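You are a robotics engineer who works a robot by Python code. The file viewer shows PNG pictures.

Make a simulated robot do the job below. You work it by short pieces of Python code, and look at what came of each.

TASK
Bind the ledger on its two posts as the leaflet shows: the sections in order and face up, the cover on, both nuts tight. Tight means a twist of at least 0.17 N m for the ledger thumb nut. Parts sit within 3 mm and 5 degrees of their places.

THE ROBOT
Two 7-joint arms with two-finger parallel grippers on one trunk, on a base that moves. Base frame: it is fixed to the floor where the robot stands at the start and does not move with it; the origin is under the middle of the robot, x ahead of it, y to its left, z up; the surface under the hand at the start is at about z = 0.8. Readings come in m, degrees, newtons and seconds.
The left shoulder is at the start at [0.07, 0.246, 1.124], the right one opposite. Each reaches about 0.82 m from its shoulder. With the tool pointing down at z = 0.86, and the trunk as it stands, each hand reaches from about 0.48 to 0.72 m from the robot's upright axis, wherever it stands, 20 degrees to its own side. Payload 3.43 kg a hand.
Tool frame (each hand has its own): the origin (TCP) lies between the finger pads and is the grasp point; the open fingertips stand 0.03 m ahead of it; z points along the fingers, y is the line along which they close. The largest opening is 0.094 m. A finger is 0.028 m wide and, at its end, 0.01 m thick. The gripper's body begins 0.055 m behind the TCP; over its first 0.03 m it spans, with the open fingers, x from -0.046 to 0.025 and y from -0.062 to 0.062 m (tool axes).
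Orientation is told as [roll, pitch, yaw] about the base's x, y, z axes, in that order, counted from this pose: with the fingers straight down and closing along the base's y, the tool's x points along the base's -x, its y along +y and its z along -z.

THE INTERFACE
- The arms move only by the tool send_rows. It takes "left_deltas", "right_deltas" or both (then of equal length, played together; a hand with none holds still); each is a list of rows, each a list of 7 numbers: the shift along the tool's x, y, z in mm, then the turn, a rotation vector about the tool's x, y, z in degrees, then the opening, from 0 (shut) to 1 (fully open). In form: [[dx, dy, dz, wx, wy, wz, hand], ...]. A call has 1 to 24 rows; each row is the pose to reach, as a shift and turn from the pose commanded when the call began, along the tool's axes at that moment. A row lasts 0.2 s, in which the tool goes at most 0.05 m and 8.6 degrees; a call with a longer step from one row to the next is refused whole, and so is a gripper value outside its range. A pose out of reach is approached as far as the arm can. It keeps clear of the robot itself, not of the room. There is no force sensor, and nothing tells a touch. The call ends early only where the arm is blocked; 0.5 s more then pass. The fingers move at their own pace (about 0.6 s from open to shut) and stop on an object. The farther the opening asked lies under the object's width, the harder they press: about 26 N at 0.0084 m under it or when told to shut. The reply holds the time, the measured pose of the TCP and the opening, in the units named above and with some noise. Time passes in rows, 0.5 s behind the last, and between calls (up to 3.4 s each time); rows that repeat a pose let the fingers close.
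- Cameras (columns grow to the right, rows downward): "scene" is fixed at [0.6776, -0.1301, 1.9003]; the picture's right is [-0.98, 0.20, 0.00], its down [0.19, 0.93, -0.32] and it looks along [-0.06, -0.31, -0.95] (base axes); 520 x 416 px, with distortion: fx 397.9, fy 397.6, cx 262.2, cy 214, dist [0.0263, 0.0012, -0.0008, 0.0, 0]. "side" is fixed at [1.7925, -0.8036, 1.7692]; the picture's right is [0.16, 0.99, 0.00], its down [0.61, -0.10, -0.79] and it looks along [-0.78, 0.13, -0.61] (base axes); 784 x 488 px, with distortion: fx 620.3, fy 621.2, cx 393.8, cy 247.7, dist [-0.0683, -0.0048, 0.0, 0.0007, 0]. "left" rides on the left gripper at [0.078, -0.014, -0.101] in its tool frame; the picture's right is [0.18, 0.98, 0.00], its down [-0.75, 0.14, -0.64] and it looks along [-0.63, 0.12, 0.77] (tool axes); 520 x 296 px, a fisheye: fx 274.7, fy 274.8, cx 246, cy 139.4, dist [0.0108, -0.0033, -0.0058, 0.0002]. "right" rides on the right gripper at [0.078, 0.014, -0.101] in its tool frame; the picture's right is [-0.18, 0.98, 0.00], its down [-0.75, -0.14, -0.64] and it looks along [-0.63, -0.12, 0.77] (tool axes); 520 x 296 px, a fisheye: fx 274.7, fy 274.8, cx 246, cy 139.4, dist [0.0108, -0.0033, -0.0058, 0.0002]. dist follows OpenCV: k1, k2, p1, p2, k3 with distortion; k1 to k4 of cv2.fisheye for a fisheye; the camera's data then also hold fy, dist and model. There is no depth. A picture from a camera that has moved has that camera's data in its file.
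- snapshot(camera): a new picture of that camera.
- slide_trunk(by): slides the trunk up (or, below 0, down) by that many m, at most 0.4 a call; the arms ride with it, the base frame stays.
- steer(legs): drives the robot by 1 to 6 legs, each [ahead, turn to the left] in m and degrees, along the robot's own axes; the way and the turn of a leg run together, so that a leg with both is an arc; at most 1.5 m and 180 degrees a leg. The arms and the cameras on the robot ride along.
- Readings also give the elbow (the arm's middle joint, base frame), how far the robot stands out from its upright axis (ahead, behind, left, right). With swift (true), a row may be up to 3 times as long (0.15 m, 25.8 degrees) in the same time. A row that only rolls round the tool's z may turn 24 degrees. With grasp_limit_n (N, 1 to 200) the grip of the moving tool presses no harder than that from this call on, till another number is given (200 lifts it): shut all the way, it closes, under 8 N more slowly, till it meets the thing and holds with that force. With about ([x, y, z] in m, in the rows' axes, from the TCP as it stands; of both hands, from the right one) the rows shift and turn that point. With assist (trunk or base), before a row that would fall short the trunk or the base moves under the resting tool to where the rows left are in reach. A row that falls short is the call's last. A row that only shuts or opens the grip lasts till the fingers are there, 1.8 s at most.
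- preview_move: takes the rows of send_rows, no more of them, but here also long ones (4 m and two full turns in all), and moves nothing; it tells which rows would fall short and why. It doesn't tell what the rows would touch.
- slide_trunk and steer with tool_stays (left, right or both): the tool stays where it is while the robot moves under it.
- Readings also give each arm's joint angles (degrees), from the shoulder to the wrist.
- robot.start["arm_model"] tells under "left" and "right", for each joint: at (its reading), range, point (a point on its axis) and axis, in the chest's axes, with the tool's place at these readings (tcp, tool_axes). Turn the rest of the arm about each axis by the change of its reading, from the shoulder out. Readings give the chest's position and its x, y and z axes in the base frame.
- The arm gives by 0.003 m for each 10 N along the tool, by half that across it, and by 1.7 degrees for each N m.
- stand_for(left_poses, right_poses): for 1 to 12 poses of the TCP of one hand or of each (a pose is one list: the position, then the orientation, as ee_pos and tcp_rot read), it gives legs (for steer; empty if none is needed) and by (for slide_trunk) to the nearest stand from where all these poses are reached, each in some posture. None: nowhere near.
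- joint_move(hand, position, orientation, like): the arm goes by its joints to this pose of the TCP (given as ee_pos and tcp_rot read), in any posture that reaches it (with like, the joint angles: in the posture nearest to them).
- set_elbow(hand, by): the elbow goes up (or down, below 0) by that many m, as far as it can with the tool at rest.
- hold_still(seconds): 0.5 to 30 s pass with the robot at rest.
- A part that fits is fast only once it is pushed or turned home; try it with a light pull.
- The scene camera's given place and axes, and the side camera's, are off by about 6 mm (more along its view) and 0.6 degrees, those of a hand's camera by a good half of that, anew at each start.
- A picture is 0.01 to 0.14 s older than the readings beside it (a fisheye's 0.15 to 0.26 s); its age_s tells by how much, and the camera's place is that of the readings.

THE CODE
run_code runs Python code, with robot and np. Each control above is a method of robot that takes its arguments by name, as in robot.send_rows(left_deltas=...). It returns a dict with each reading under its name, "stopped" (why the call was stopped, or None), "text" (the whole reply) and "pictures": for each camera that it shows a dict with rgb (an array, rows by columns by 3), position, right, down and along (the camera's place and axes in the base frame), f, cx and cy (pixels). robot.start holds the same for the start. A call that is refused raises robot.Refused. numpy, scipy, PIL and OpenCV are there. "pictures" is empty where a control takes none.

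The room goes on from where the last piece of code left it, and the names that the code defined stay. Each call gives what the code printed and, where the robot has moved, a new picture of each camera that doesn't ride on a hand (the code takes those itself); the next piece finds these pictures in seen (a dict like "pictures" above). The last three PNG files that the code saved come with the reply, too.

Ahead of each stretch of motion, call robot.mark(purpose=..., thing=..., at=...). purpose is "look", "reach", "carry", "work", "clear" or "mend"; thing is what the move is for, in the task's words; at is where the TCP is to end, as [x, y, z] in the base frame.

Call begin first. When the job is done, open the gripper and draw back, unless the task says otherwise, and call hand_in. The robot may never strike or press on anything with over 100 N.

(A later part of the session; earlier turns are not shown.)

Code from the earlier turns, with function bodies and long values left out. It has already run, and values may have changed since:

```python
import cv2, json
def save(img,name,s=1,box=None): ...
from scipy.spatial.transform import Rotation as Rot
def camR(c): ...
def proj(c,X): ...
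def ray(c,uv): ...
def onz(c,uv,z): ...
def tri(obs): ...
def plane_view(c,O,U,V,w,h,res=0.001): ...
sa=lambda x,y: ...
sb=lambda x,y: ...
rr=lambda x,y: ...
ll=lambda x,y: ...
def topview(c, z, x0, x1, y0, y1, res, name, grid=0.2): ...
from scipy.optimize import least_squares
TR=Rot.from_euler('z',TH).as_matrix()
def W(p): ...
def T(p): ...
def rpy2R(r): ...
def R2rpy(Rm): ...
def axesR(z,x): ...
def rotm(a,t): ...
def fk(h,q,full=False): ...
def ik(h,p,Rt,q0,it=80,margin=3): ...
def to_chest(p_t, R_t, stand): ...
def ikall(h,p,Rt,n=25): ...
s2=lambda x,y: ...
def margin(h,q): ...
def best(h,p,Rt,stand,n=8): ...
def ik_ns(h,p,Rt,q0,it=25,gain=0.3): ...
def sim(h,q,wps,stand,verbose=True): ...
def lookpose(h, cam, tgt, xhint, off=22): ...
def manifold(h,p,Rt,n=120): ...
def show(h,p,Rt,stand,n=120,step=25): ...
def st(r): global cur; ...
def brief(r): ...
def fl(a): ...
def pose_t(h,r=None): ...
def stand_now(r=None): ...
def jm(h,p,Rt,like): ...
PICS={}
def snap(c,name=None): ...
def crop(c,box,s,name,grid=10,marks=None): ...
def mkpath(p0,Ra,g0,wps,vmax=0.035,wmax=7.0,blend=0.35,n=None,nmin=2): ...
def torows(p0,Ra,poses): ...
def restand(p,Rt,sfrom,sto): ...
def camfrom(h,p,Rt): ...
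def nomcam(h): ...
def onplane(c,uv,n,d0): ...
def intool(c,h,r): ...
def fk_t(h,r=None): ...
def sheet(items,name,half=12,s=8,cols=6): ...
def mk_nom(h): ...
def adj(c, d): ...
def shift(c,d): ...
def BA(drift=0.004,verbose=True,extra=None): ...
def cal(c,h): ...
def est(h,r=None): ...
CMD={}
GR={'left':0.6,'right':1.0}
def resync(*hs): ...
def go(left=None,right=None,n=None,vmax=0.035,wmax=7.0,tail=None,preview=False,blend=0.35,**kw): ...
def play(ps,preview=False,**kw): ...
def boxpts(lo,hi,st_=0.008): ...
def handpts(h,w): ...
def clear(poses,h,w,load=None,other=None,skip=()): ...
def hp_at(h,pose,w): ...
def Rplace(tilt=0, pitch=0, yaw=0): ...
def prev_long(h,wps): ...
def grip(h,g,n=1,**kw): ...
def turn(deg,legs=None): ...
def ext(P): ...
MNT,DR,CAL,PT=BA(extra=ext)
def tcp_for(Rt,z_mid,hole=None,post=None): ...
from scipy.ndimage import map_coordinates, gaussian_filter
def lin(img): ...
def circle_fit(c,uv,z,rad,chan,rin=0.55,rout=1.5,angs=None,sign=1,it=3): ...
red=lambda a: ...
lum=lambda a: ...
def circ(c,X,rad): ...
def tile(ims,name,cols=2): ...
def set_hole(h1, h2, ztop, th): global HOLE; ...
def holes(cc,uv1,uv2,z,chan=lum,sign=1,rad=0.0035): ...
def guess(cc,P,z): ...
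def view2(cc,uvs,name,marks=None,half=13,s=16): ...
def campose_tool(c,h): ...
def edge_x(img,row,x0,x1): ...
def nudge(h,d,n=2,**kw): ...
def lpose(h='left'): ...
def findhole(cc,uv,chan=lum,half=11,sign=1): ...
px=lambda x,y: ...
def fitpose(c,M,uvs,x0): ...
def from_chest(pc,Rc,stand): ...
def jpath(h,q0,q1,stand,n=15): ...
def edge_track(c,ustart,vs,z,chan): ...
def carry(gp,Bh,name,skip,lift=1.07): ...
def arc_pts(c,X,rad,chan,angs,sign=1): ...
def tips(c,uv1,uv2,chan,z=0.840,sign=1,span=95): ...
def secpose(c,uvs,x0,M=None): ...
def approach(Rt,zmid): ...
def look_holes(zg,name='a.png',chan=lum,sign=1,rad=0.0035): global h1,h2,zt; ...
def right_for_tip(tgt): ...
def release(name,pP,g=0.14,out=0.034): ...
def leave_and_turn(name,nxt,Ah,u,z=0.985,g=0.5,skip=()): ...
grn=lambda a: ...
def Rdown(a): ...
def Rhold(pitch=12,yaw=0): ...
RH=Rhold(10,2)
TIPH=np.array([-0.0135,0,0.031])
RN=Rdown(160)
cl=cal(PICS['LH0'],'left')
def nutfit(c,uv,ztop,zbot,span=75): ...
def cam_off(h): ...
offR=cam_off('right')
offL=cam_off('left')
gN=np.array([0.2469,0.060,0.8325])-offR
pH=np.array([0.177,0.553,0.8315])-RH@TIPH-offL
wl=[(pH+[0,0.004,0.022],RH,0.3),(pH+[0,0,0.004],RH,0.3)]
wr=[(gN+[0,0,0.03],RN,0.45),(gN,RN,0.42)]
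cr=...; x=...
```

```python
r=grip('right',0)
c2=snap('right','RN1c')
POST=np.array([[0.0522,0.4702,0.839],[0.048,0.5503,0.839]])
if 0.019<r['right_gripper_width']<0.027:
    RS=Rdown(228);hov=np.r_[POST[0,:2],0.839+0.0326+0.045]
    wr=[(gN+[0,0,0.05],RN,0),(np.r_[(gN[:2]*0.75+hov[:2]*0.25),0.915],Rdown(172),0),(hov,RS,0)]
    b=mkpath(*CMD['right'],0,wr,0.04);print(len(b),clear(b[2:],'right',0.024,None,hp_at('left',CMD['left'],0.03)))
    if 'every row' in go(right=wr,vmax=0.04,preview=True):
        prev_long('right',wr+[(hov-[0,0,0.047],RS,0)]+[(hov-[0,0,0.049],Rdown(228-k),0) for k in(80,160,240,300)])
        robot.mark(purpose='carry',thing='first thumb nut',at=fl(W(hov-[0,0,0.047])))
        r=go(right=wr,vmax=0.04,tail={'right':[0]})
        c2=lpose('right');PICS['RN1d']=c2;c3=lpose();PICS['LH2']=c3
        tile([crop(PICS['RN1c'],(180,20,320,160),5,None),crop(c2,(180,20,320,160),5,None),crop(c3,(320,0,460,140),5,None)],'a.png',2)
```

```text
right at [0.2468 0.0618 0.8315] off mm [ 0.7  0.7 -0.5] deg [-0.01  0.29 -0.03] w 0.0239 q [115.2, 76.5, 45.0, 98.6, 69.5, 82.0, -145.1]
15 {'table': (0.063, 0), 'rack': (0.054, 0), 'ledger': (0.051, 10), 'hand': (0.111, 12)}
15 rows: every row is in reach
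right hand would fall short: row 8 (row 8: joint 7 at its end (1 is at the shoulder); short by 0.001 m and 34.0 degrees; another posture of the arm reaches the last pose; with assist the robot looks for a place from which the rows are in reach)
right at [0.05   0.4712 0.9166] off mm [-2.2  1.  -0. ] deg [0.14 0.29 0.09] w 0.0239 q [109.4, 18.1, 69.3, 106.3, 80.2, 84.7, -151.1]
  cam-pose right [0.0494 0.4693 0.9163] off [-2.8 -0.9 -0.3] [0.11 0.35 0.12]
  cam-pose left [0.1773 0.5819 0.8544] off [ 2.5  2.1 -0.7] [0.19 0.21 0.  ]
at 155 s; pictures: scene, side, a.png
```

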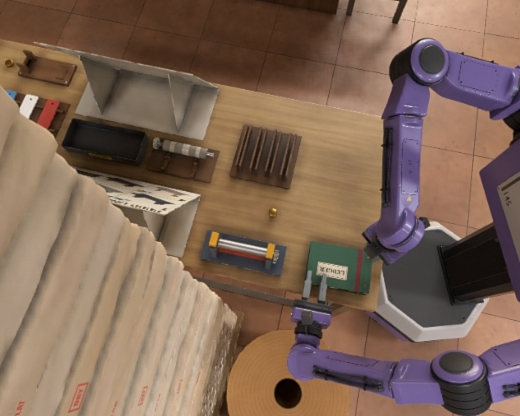

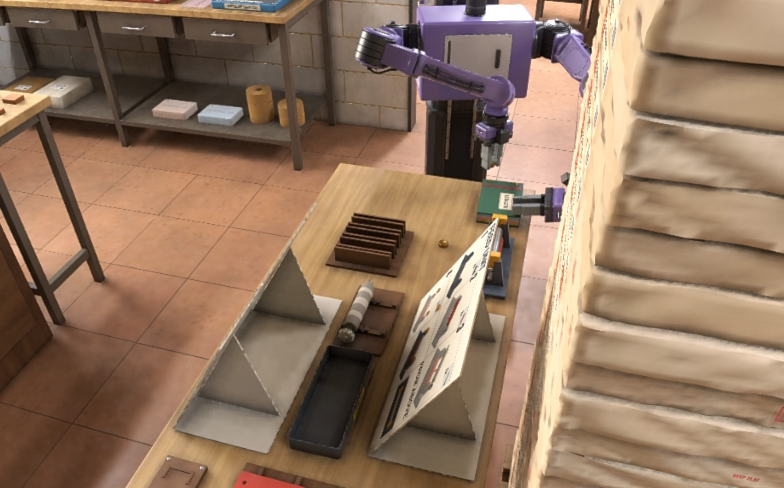

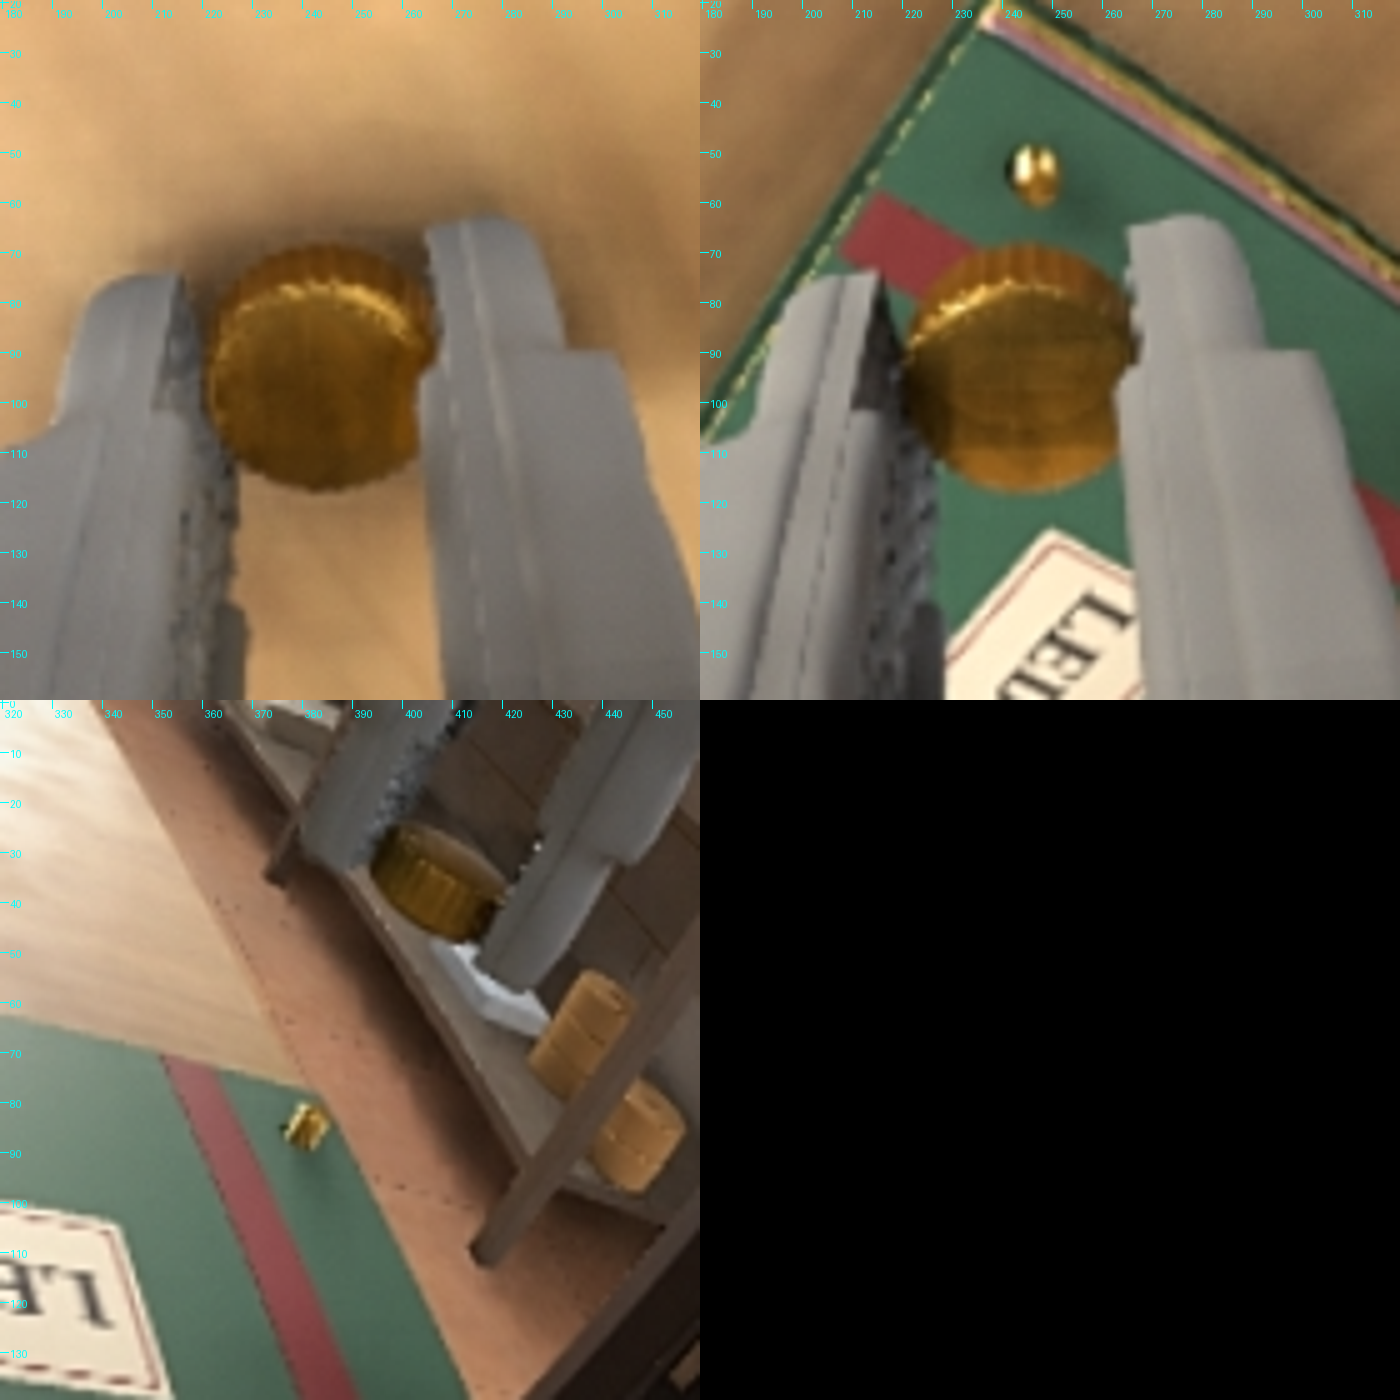

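```python
def cyl_sil(c,ctr,rad,z0,z1,n=48):
    a=np.linspace(0,2*np.pi,n,endpoint=False)
    P=np.vstack([proj(c,W([ctr[0],ctr[1],z])+rad*np.c_[np.cos(a),np.sin(a),0*a]) for z in(z0,z1)])
    return P[cv2.convexHull(P.astype(np.float32),returnPoints=False)[:,0]]
def dens(H,step=0.7):
    out=[];nr=[]
    for a,b in zip(H,np.roll(H,-1,0)):
        L_=np.linalg.norm(b-a)
        if L_<1e-6: continue
        for s in np.arange(0.5,max(1,round(L_/step)))/max(1,round(L_/step)): out.append(a+(b-a)*s);t=(b-a)/L_;nr.append([t[1],-t[0]])
    out=np.array(out);nr=np.array(nr)
    if ((out-out.mean(0))*nr).sum()<0: nr=-nr
    return out,nr
def sil_edges(c,ctr,rad,z0,z1,chan,rng_=2.5,mask=None):
    g=chan(c['rgb'].astype(float));p,n=dens(cyl_sil(c,ctr,rad,z0,z1));ts=np.linspace(-rng_,rng_,31);E=[];Wt=[]
    for a,d in zip(p,n):
        if mask is not None and not mask(a): continue
        q=a+ts[:,None]*d;v=map_coordinates(g,[q[:,1],q[:,0]],order=3,mode='nearest');dv=-np.gradient(v);k=np.argmax(dv[2:-2])+2
        w=np.clip(dv-0.6*dv[k],0,None)+1e-12;w[np.abs(np.arange(31)-k)>7]=0;E.append(a+d*(ts*w).sum()/w.sum());Wt.append(max(dv[k],0))
    E=np.array(E);Wt=np.array(Wt);return E[Wt>0.35*np.median(Wt)]
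def sil_res(c,E,ctr,rad,z0,z1):
    H=cyl_sil(c,ctr,rad,z0,z1,96);A_=H;B_=np.roll(H,-1,0);t=B_-A_;t/=np.linalg.norm(t,axis=1)[:,None]+1e-12;n=np.c_[t[:,1],-t[:,0]]
    if (((A_+B_)/2-H.mean(0))*n).sum()<0: n=-n
    return ((E[:,None,:]-A_[None])*n[None]).sum(2).max(1)
brass=lambda a:(a[...,0]-a[...,2])/(a.sum(2)+40)
redg=lambda a:(a[...,0]-0.5*a[...,1]-0.5*a[...,2])/(a.sum(2)+40)
def fit_cyl(c,ctr,rad,z0,z1,chan,mask=None,free_r=True):
    x=np.r_[ctr[:2],rad]
    for rg in(3.5,2.5,2,2):
        E=sil_edges(c,x,x[2],z0,z1,chan,rg,mask)
        s=least_squares(lambda y:np.r_[sil_res(c,E,y,y[2],z0,z1),(y[2]-rad)/(0.01 if free_r else 1e-5)],x,loss='cauchy',f_scale=0.4,x_scale=1e-3,diff_step=1e-5);x=s.x
    print('  cyl',x,'n',len(E),'res',round(float(np.median(np.abs(s.fun))),2));return x,E
cr=cal(snap('right'),'right');cl=cal(snap('left'),'left');pT,RT=campose_tool(PICS['RN1d'],'right')
zb=pT[2]-0.0326
nR,E1=fit_cyl(cr,pT+RT@[0.001,0,0.03],0.012,zb,zb+0.009,brass,lambda p:225<p[0]<261)
pRr,E2=fit_cyl(cr,T(onz(cr,(246.5,55),0.8365)),0.0028,0.834,0.839,redg)
print('nut in tool',RT.T@(np.r_[nR[:2],zb]-pT),'post-nut (right)',(pRr-nR)[:2]*1000)
nL,E3=fit_cyl(cl,T(onz(cl,(407,36.3),zb+0.0045)),0.012,zb,zb+0.009,brass,free_r=False)
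pL,E4=fit_cyl(cl,T(onz(cl,(381,84.7),0.8365)),0.0028,0.834,0.839,redg)
print('post-nut (left)',(pL-nL)[:2]*1000,T(cl['position']),T(cr['position']))
tile([crop(cr,(215,40,275,125),9,None,5,np.vstack([cyl_sil(cr,nR,nR[2],zb,zb+0.009,24),cyl_sil(cr,pRr,pRr[2],0.834,0.839,10)])),crop(cl,(365,15,435,100),9,None,5,np.vstack([cyl_sil(cl,nL,nL[2],zb,zb+0.009,24),cyl_sil(cl,pL,pL[2],0.834,0.839,10)]))],'a.png')
```

```text
cyl [0.0485 0.4689 0.0122] n 98 res 0.33
  cyl [0.0473 0.4698 0.0036] n 56 res 0.22
nut in tool [0.0008 0.0003 0.0326] post-nut (right) [-1.1778  0.8374]
  cyl [0.0492 0.4639 0.012 ] n 101 res 0.34
  cyl [ 0.053   0.4736 -0.0018] n 62 res 0.11
post-nut (left) [3.7714 9.732 ] [0.1893 0.6675 0.9557] [-0.01    0.4244  1.0112]
at 155 s; pictures: a.png
```

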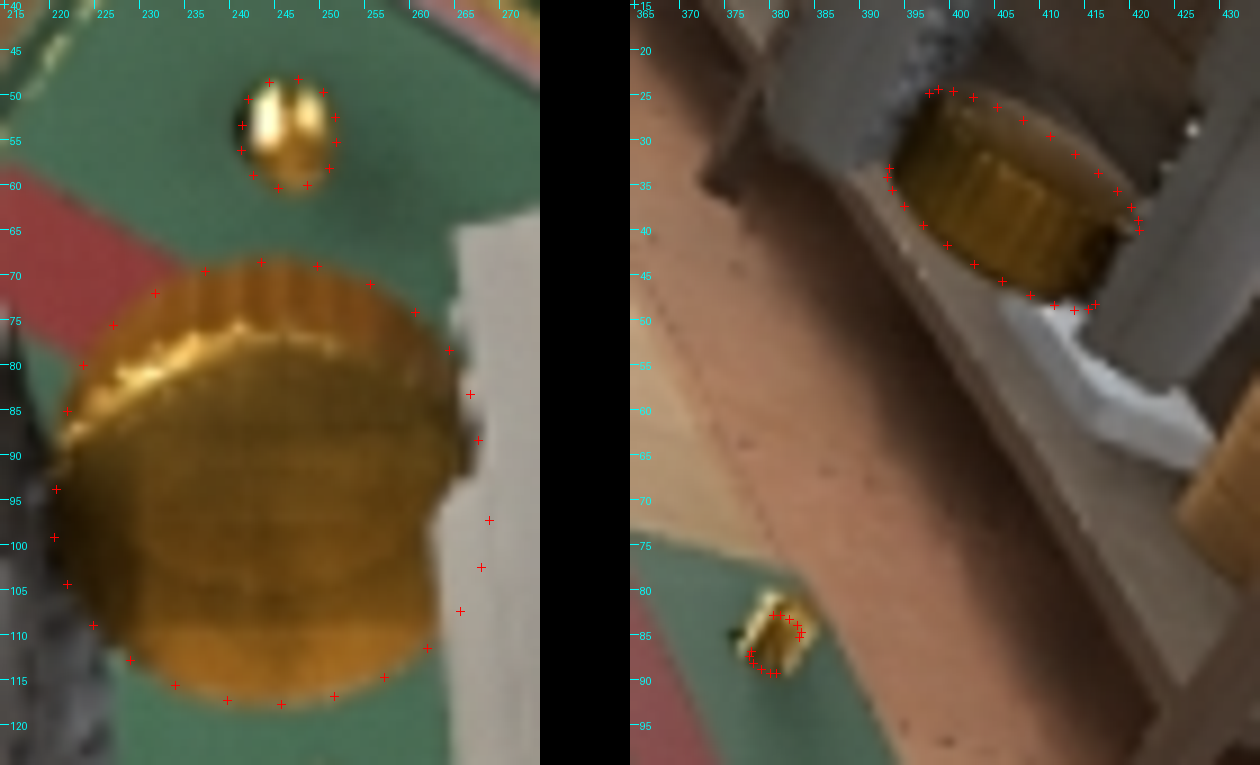

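```python
def rel_tri(cr,cl,Nc,uvNL,uvPR,uvPL):
    Nw=W(Nc);d=ray(cl,uvNL);v=Nw-cl['position'];off=v-d*(v@d)
    c2=dict(cl);c2['position']=cl['position']+off
    X,res=tri([(cr,uvPR),(c2,uvPL)]);print('left shift mm',np.round(TR.T@off*1000,1),'post centre',T(X),res,'post-nut mm',np.round((T(X)-Nc)*1000,1));return T(X),c2
Nc=np.r_[nR[:2],zb+0.0045]
Pc,cl2=rel_tri(cr,cl,Nc,(407.2,36.2),(246.4,54.9),(380.7,84.7))
crop(cl,(360,65,400,105),20,'a.png',5,cyl_sil(cl2,Pc,0.0028,Pc[2]-0.003,Pc[2]+0.003,12))
print('cover corner',T(tri([(cr,(237.5,25.5)),(cl2,(383.5,78))])[0]))
```

```text
left shift mm [-2.8  2.3 -1.2] post centre [0.0481 0.4709 0.834 ] [array([ 0.7, -0.2]), array([-0.4, -0.4])] post-nut mm [ -0.4   1.9 -54.2]
cover corner [0.0361 0.4531 0.8314]
at 155 s; pictures: a.png
```

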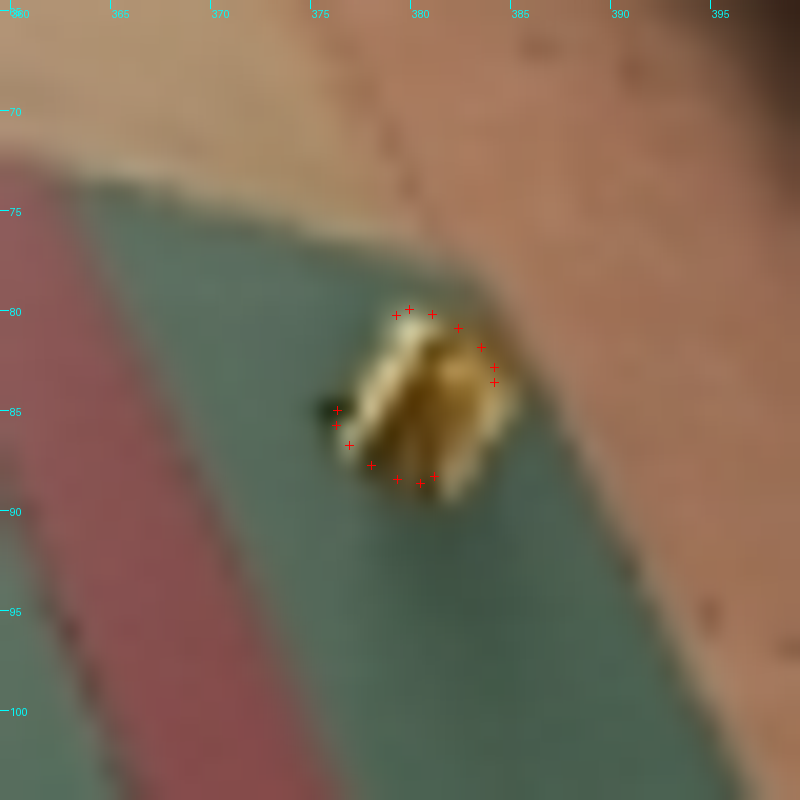

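```python
p,Rt=CMD['right'];t1=p+np.array([-0.0007,0.0015,-0.042]);pl_,Rl=CMD['left'];pH=pl_+[0,0,-0.005]
r=go(right=[(t1,Rt,0)],left=[(pH,Rl,0.3)],n=5,tail={'right':[0],'left':[0.3]})
c2=lpose('right');PICS['RN1e']=c2;c3=lpose();PICS['LH3']=c3
tile([crop(c2,(180,0,320,170),5,None),crop(c3,(350,45,420,115),12,None,5)],'a.png',2)
crop(PICS['RN1d'],(190,0,330,100),8,'b.png')
```

```text
left at [0.175  0.5807 0.8539] off mm [0.2 1.  3.8] deg [-0.27 -0.11  0.11] w 0.0281 q [86.8, 14.4, 34.2, 45.8, 68.3, -101.7, 82.4]
right at [0.05   0.4713 0.8761] off mm [-1.5 -0.4  1.5] deg [0.18 0.2  0.07] w 0.0239 q [105.2, 16.7, 66.5, 105.3, 77.1, 80.5, -148.3]
  cam-pose right [0.0501 0.4695 0.875 ] off [-1.4 -2.2  0.4] [0.1  0.3  0.12]
  cam-pose left [0.1764 0.582  0.8516] off [1.7 2.3 1.5] [-0.21 -0.2   0.06]
at 157 s; pictures: scene, side, a.png, b.png
```

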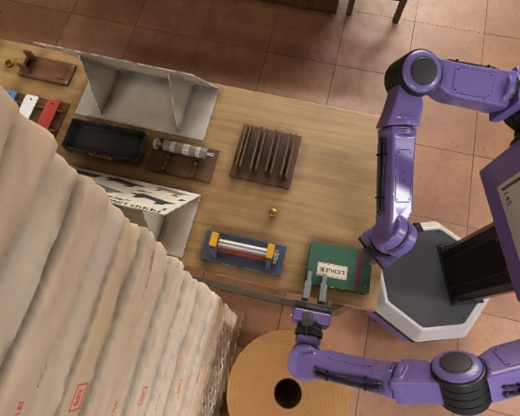

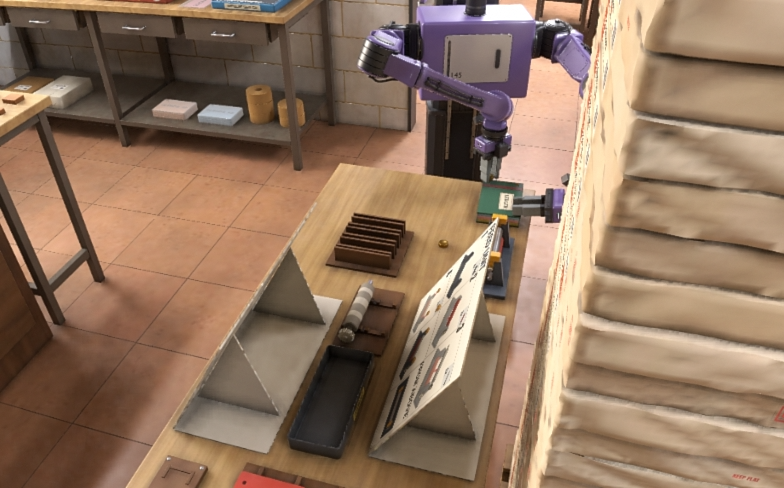

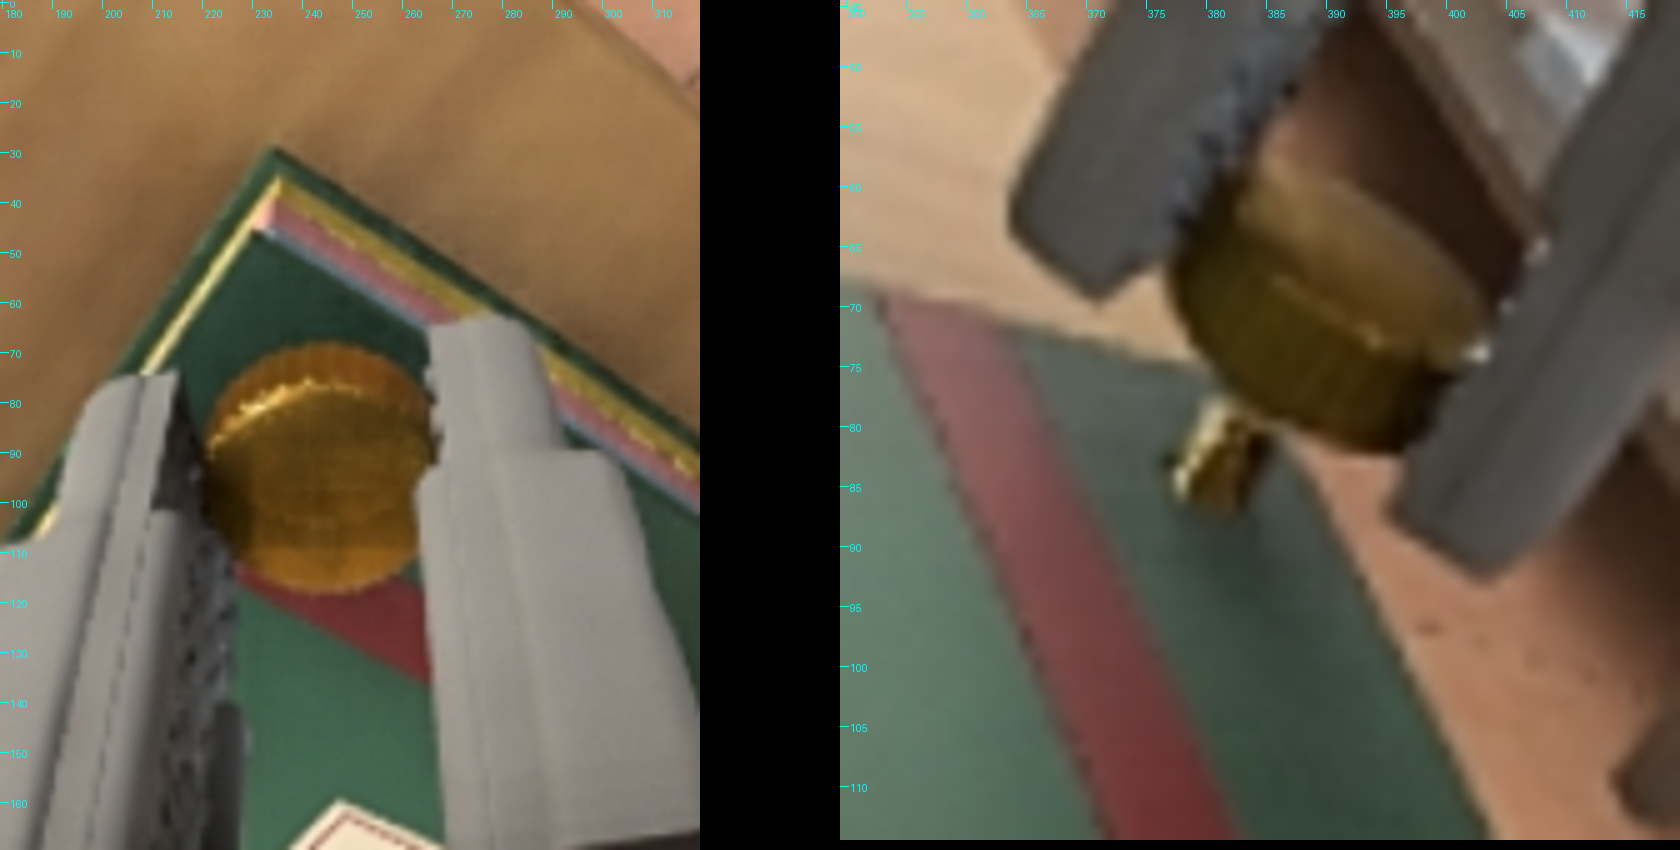

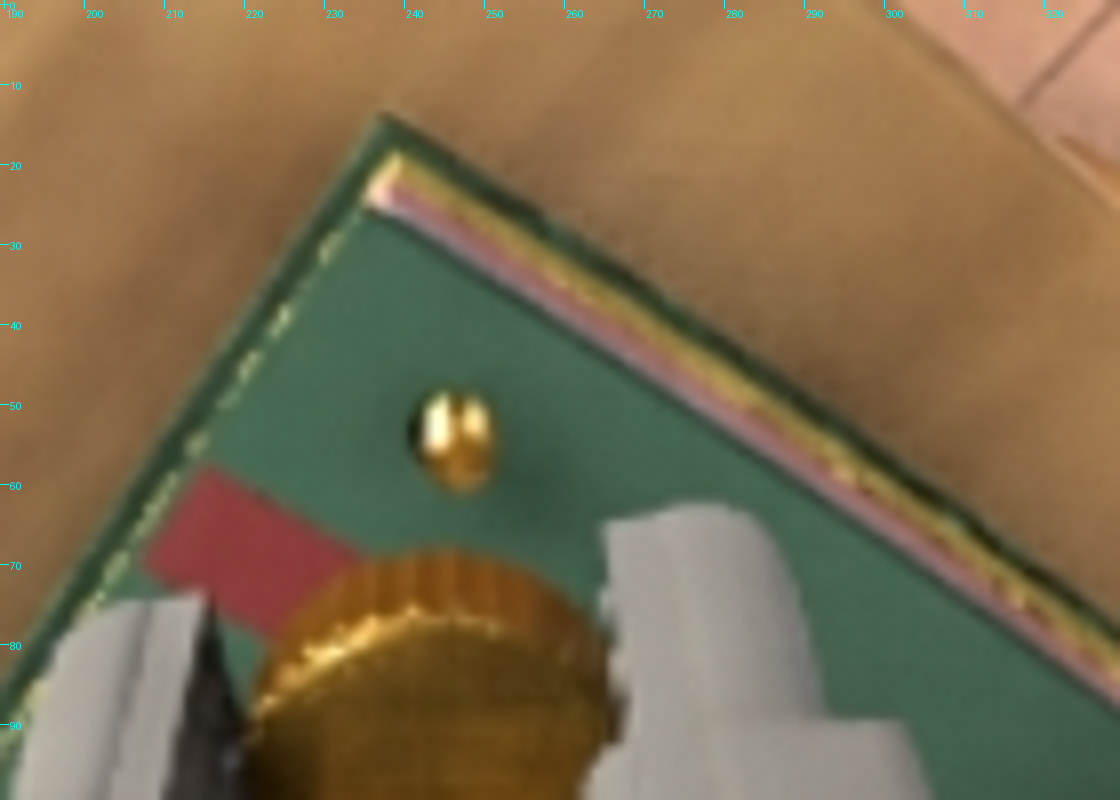

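```python
cd=cal(PICS['RN1d'],'right');ce=cal(PICS['RN1e'],'right');pT,RT=campose_tool(PICS['RN1e'],'right')
NT=np.array([0.0008,0.0003,0.0326]);Nb=pT+RT@NT;print('nut bottom',Nb)
for zc in(0.830,0.832,0.834):
    a=[T(onz(cd,(235.3,25.3),zc-0.004)),T(onz(cd,(249.7,125),zc)),T(onz(cd,(237.5,13.3),zc-0.0345))];b=[T(onz(ce,(230,45.3),zc-0.004)),T(onz(ce,(247.3,159.3),zc)),T(onz(ce,(234.3,28.5),zc-0.0345))]
    dd=np.array(b)-np.array(a);P=T(onz(cd,(246.4,54.9),zc+0.003))+dd[:2].mean(0)
    print(zc,np.round(dd[:,:2]*1000,1).tolist(),'post',P,'post-nut',np.round((P-Nb)[:2]*1000,1))
cl=cal(PICS['LH3'],'left')
def left_gap(cl,Nc,uvN,uvP):
    Nw=W(Nc);d=ray(cl,uvN);v=Nw-cl['position'];c2=dict(cl);c2['position']=cl['position']+v-d*(v@d)
    for dz in(0.009,0.011,0.013,0.015):
        print('  if post centre is',dz,'lower: post-nut',np.round((T(onz(c2,uvP,Nc[2]-dz))-Nc)[:2]*1000,1))
left_gap(cl,Nb+[0,0,0.0045],(390,70),(381,82.7))
```

```text
nut bottom [0.0491 0.4692 0.8424]
0.83 [[1.1, -1.6], [1.4, -2.2], [1.3, -0.8]] post [0.0501 0.4689 0.833 ] post-nut [ 1.  -0.3]
0.832 [[0.9, -1.7], [1.1, -2.5], [1.2, -0.8]] post [0.0492 0.4682 0.835 ] post-nut [ 0.1 -0.9]
0.834 [[0.8, -1.7], [0.7, -2.7], [1.1, -0.9]] post [0.0483 0.4675 0.837 ] post-nut [-0.8 -1.6]
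  if post centre is 0.009 lower: post-nut [ 9.4 11.8]
  if post centre is 0.011 lower: post-nut [7.  8.4]
  if post centre is 0.013 lower: post-nut [4.7 5. ]
  if post centre is 0.015 lower: post-nut [2.4 1.6]
at 157 s; pictures: none, as the robot has not moved
```

```python
p,Rt=CMD['right'];t1=p+np.array([0.0009,-0.0003,-0.005])
r=go(right=[(t1,Rt,0)],n=2,tail={'right':[0]})
c2=lpose('right');PICS['RN1f']=c2;c3=lpose();PICS['LH4']=c3
cl=cal(c3,'left');pT,RT=campose_tool(c2,'right');Nb=pT+RT@NT;print(Nb)
tile([crop(c2,(210,20,290,100),10,None,5),crop(c3,(360,52,410,102),16,None,5)],'a.png',2)
```

```text
right at [0.051  0.472  0.8712] off mm [-1.4  0.6  1.6] deg [0.09 0.2  0.07] w 0.0239 q [104.7, 16.5, 66.1, 105.0, 76.8, 80.0, -148.2]
  cam-pose right [0.0522 0.4699 0.8713] off [-0.2 -1.5  1.7] [0.02 0.11 0.07]
  cam-pose left [0.1764 0.5821 0.8516] off [1.7 2.4 1.5] [-0.26 -0.2   0.06]
[0.0514 0.4696 0.8387]
at 157 s; pictures: scene, side, a.png
```

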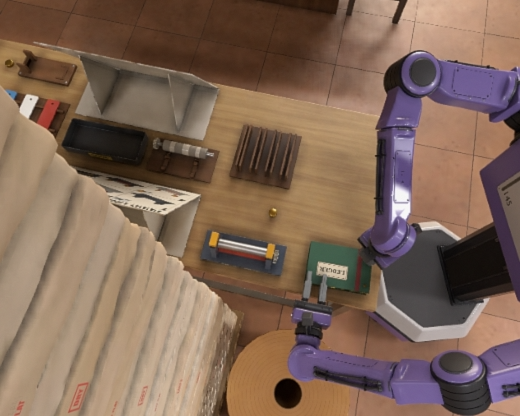

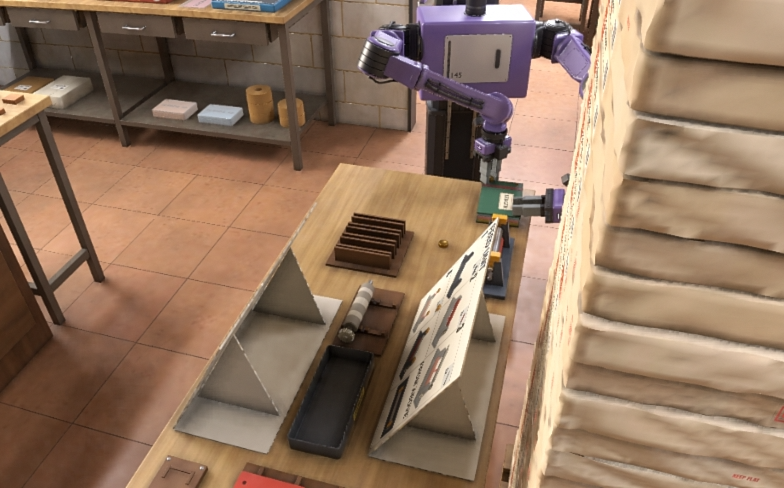

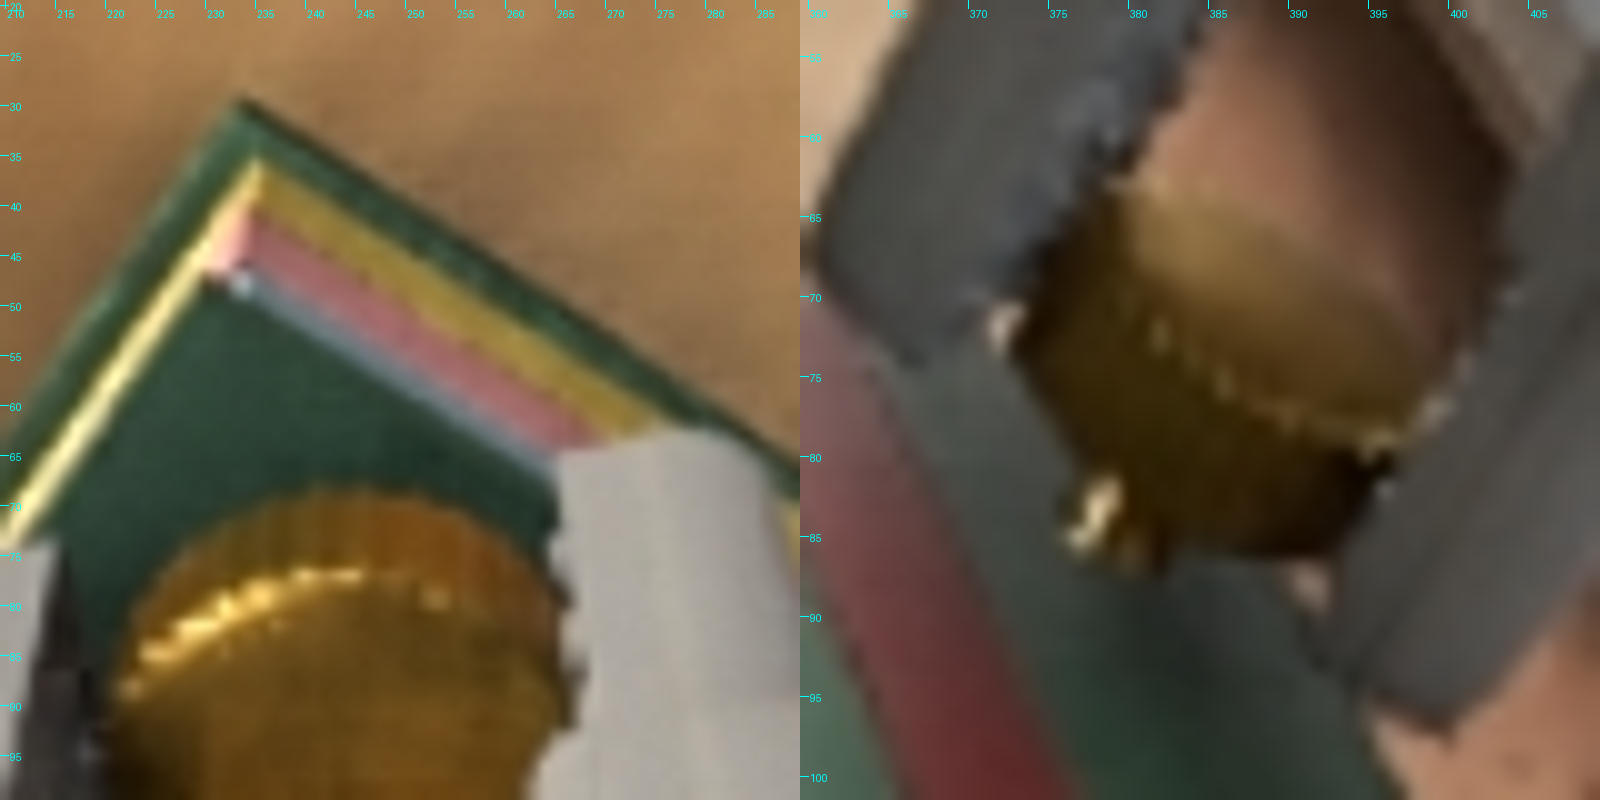

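```python
def corner(c,uv,win=4):
    g=cv2.cvtColor(c['rgb'],cv2.COLOR_RGB2GRAY).astype(np.float32);p=np.array([[uv]],np.float32)
    return cv2.cornerSubPix(g,p,(win,win),(-1,-1),(cv2.TERM_CRITERIA_EPS+cv2.TERM_CRITERIA_MAX_ITER,40,0.001))[0,0].astype(float)
cf=cal(PICS['RN1f'],'right')
lab=[corner(c_,u) for c_,u in((cd,(249.7,125)),(ce,(247.3,159.3)),(cf,(247,162.5)))];bc=[corner(c_,u,3) for c_,u in((cd,(237.5,13.3)),(ce,(234.3,28.5)),(cf,(233.6,29)))];print(lab,bc)
sheet([('l',c_,u) for c_,u in zip((cd,ce,cf,cd,ce,cf),lab+bc)],'b.png',8,12,3)
for zc in(0.829,0.831,0.833):
    a=[T(onz(cd,(235.3,25.3),zc-0.004)),T(onz(cd,lab[0],zc)),T(onz(cd,bc[0],zc-0.0345))];b=[T(onz(cf,(229.5,47.3),zc-0.004)),T(onz(cf,lab[2],zc)),T(onz(cf,bc[2],zc-0.0345))]
    dd=np.array(b)-np.array(a);P=T(onz(cd,(246.4,54.9),zc+0.003))+dd[:2].mean(0)
    print(zc,np.round(dd[:,:2]*1000,1).tolist(),'post-nut',np.round((P-Nb)[:2]*1000,1),'corner-label',np.round(b[1]-b[0],4))
dk=lambda a:-(a.sum(2))/100.+3*brass(a)
for nm,uv in(('LH2',(407.2,36.2)),('LH3',(390.3,70)),('LH4',(386.5,74.6))):
    c_=cal(PICS[nm],'left');pr_,Rr_=campose_tool(PICS[{'LH2':'RN1d','LH3':'RN1e','LH4':'RN1f'}[nm]],'right');N=pr_+Rr_@NT+[0,0,0.0045]
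    print(nm,N,proj(c_,W(N))[0]-uv)
    Nw=W(N);d=ray(c_,uv);v=Nw-c_['position'];c_['position']=c_['position']+v-d*(v@d)
    PICS['ov'+nm]=crop(c_,(int(uv[0])-22,int(uv[1])-22,int(uv[0])+22,int(uv[1])+22),12,None,5,np.vstack([circ(c_,N+[0,0,dz],0.012) for dz in(-0.0045,0.0045)]+[proj(c_,[W(N-[0,0,dz]) for dz in(0.0045,0.0075,0.0105,0.0135,0.0165,0.0195)])]))
tile([PICS['ov'+n] for n in('LH2','LH3','LH4')],'a.png',3)
```

```text
[array([249.6788, 125.0834]), array([247.6199, 159.403 ]), array([247.8224, 163.4343])] [array([237.9958,  13.6936]), array([234.4422,  28.6927]), array([233.5338,  29.0767])]
0.829 [[3.4, -1.4], [4.2, -1.1], [3.4, -1.7]] post-nut [1.6 0.3] corner-label [0.0612 0.0593 0.004 ]
0.831 [[3.2, -1.5], [3.8, -1.4], [3.2, -1.7]] post-nut [ 0.6 -0.4] corner-label [0.0602 0.0585 0.004 ]
0.833 [[3.0, -1.6], [3.3, -1.7], [3.1, -1.8]] post-nut [-0.4 -1.1] corner-label [0.0593 0.0576 0.004 ]
LH2 [0.0485 0.469  0.8882] [2.8457 3.5039]
LH3 [0.0491 0.4692 0.8469] [-1.5678  3.232 ]
LH4 [0.0514 0.4696 0.8432] [-1.5329  1.2952]
at 157 s; pictures: b.png, a.png
```

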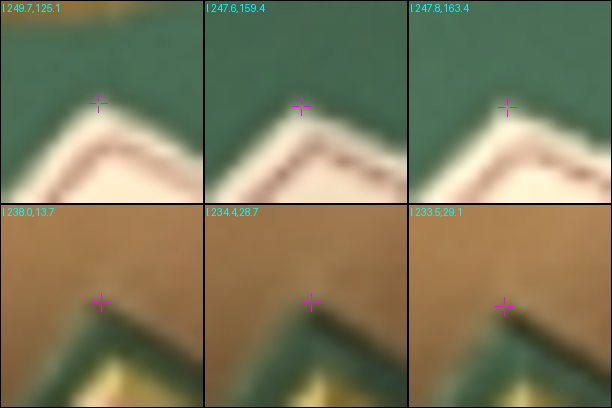

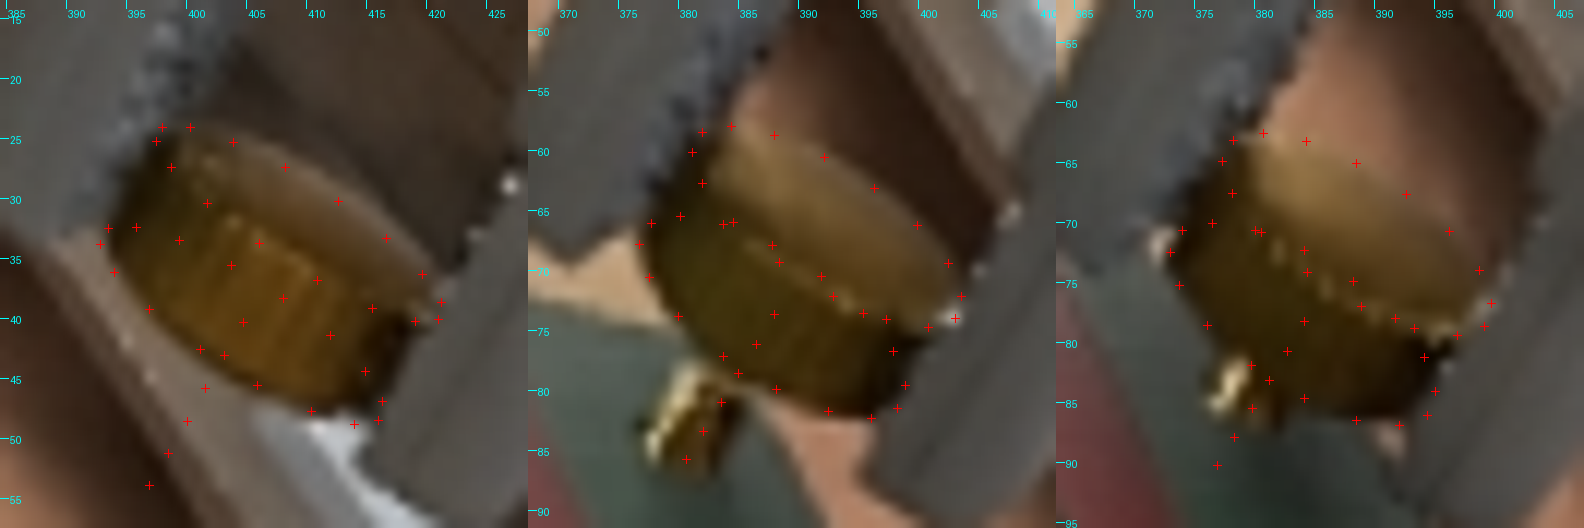

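```python
p,Rt=CMD['right'];t1=p+np.array([0.0004,-0.0002,-0.0055])
r=go(right=[(t1,Rt,0)],n=3,tail={'right':[0]})
c2=lpose('right');PICS['RN1g']=c2;c3=lpose();PICS['LH5']=c3
cg=cal(c2,'right');print(corner(cg,(247.8,168)),corner(cg,(233.5,30.5),3))
tile([crop(c2,(210,20,290,125),8,None,5),crop(c3,(358,54,408,104),16,None,5)],'a.png',2)
```

```text
right at [0.0512 0.4714 0.8702] off mm [-1.6  0.2  6.1] deg [0.1  0.12 0.01] w 0.0239 q [104.6, 16.4, 66.0, 104.7, 76.8, 80.0, -148.3]
  cam-pose right [0.0522 0.4699 0.8712] off [-0.6 -1.3  7.1] [0.07 0.09 0.05]
  cam-pose left [0.1757 0.5824 0.8526] off [0.9 2.7 2.5] [-0.19 -0.06  0.1 ]
[248.2766 164.6845] [233.0439  29.4247]
at 158 s; pictures: scene, side, a.png
```

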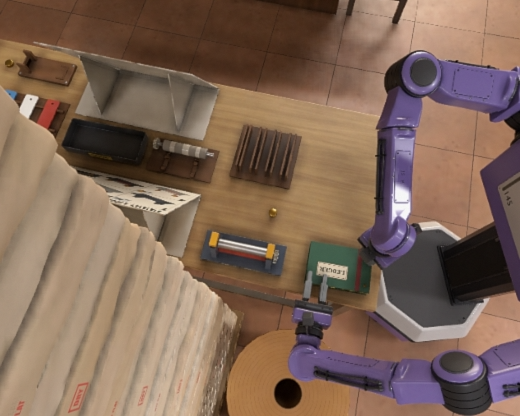

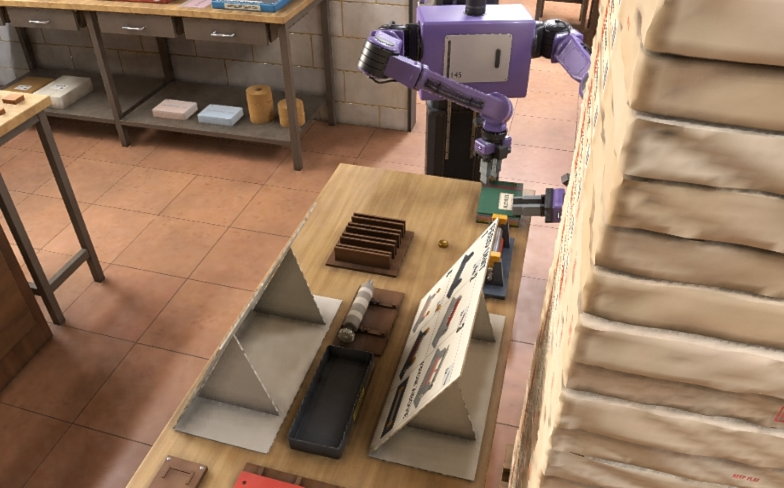

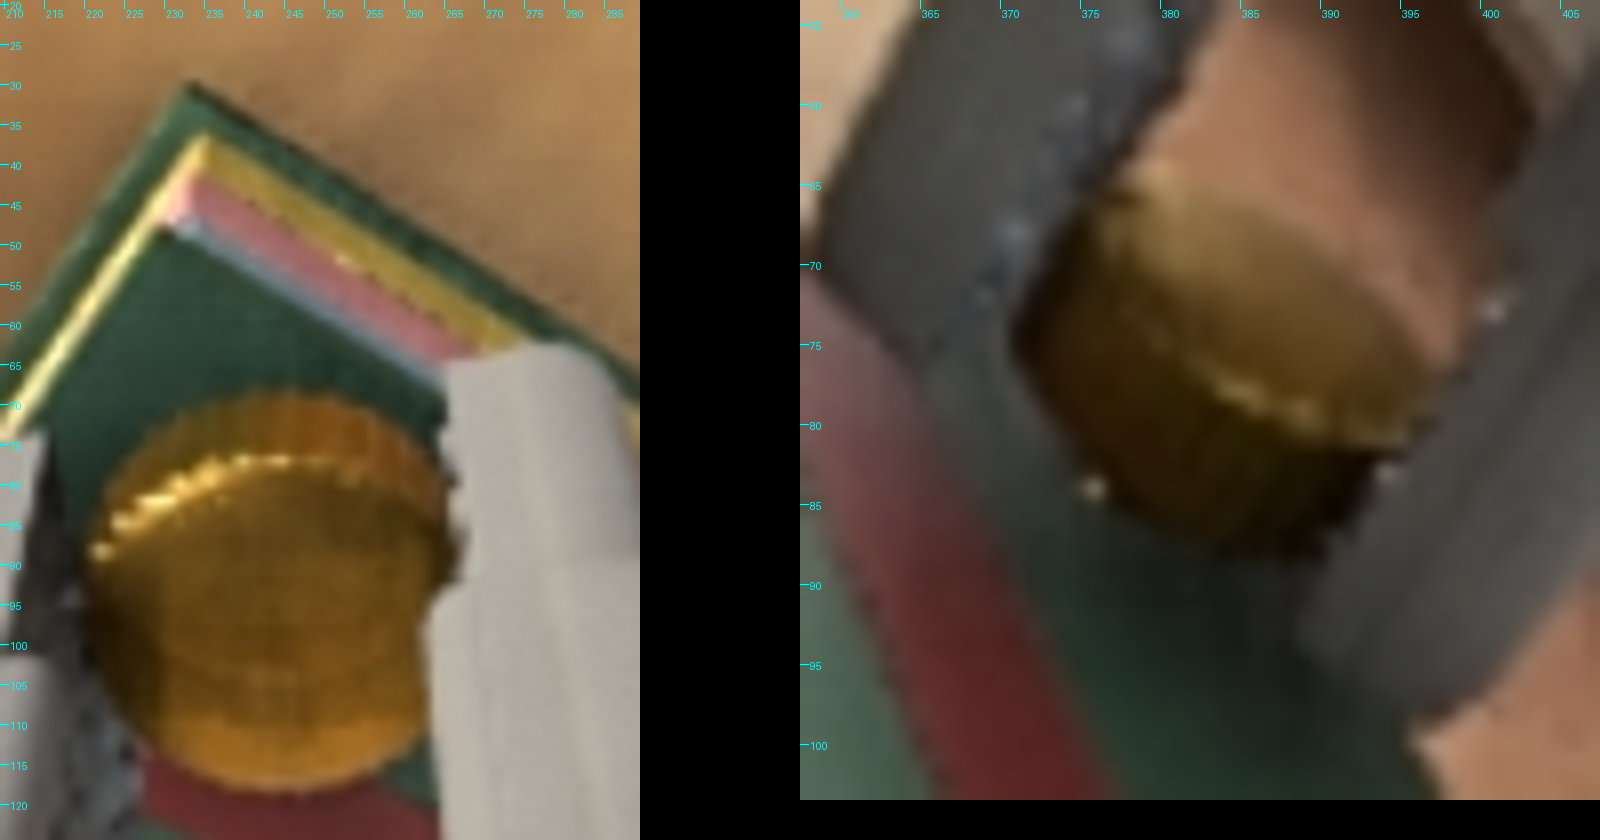

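```python
def roll(h,deg,dz=0,step=8,hold=1,g=None,**kw):
    p,Rt=CMD[h];n=int(np.ceil(abs(deg)/step));g=GR[h] if g is None else g
    ps=[(p+Rt[:,2]*dz*(i/n),Rt@Rot.from_euler('z',deg*i/n,degrees=True).as_matrix(),g) for i in range(1,n+1)]
    return play({h:ps+[ps[-1]]*hold},**kw)
robot.mark(purpose='work',thing='first thumb nut',at=fl(W(CMD['right'][0])))
p,Rt=CMD['right']
ps=[(p+[0,0,0.0015],Rt@Rot.from_euler('z',a,degrees=True).as_matrix(),0) for a in[4,12,27,42,57,72,87,102,114,120,120]]
r=play({'right':ps})
c2=lpose('right');PICS['RN1h']=c2;c3=lpose();PICS['LH6']=c3
tile([crop(c2,(170,0,330,170),5,None,10),crop(c3,(340,40,440,140),8,None,5)],'a.png',2)
```

```text
right at [0.0507 0.4688 0.8702] off mm [-2.1 -2.4  4.6] deg [-0.15  0.13  0.2 ] w 0.0238 q [97.7, 19.1, 73.0, 105.1, 67.7, 88.5, -30.7]
  cam-pose right [0.052  0.4687 0.8694] off [-0.8 -2.5  3.8] [-0.1   0.14  0.27]
  cam-pose left [0.1756 0.582  0.8526] off [0.9 2.3 2.5] [-0.2  -0.02  0.08]
at 161 s; pictures: scene, side, a.png
```

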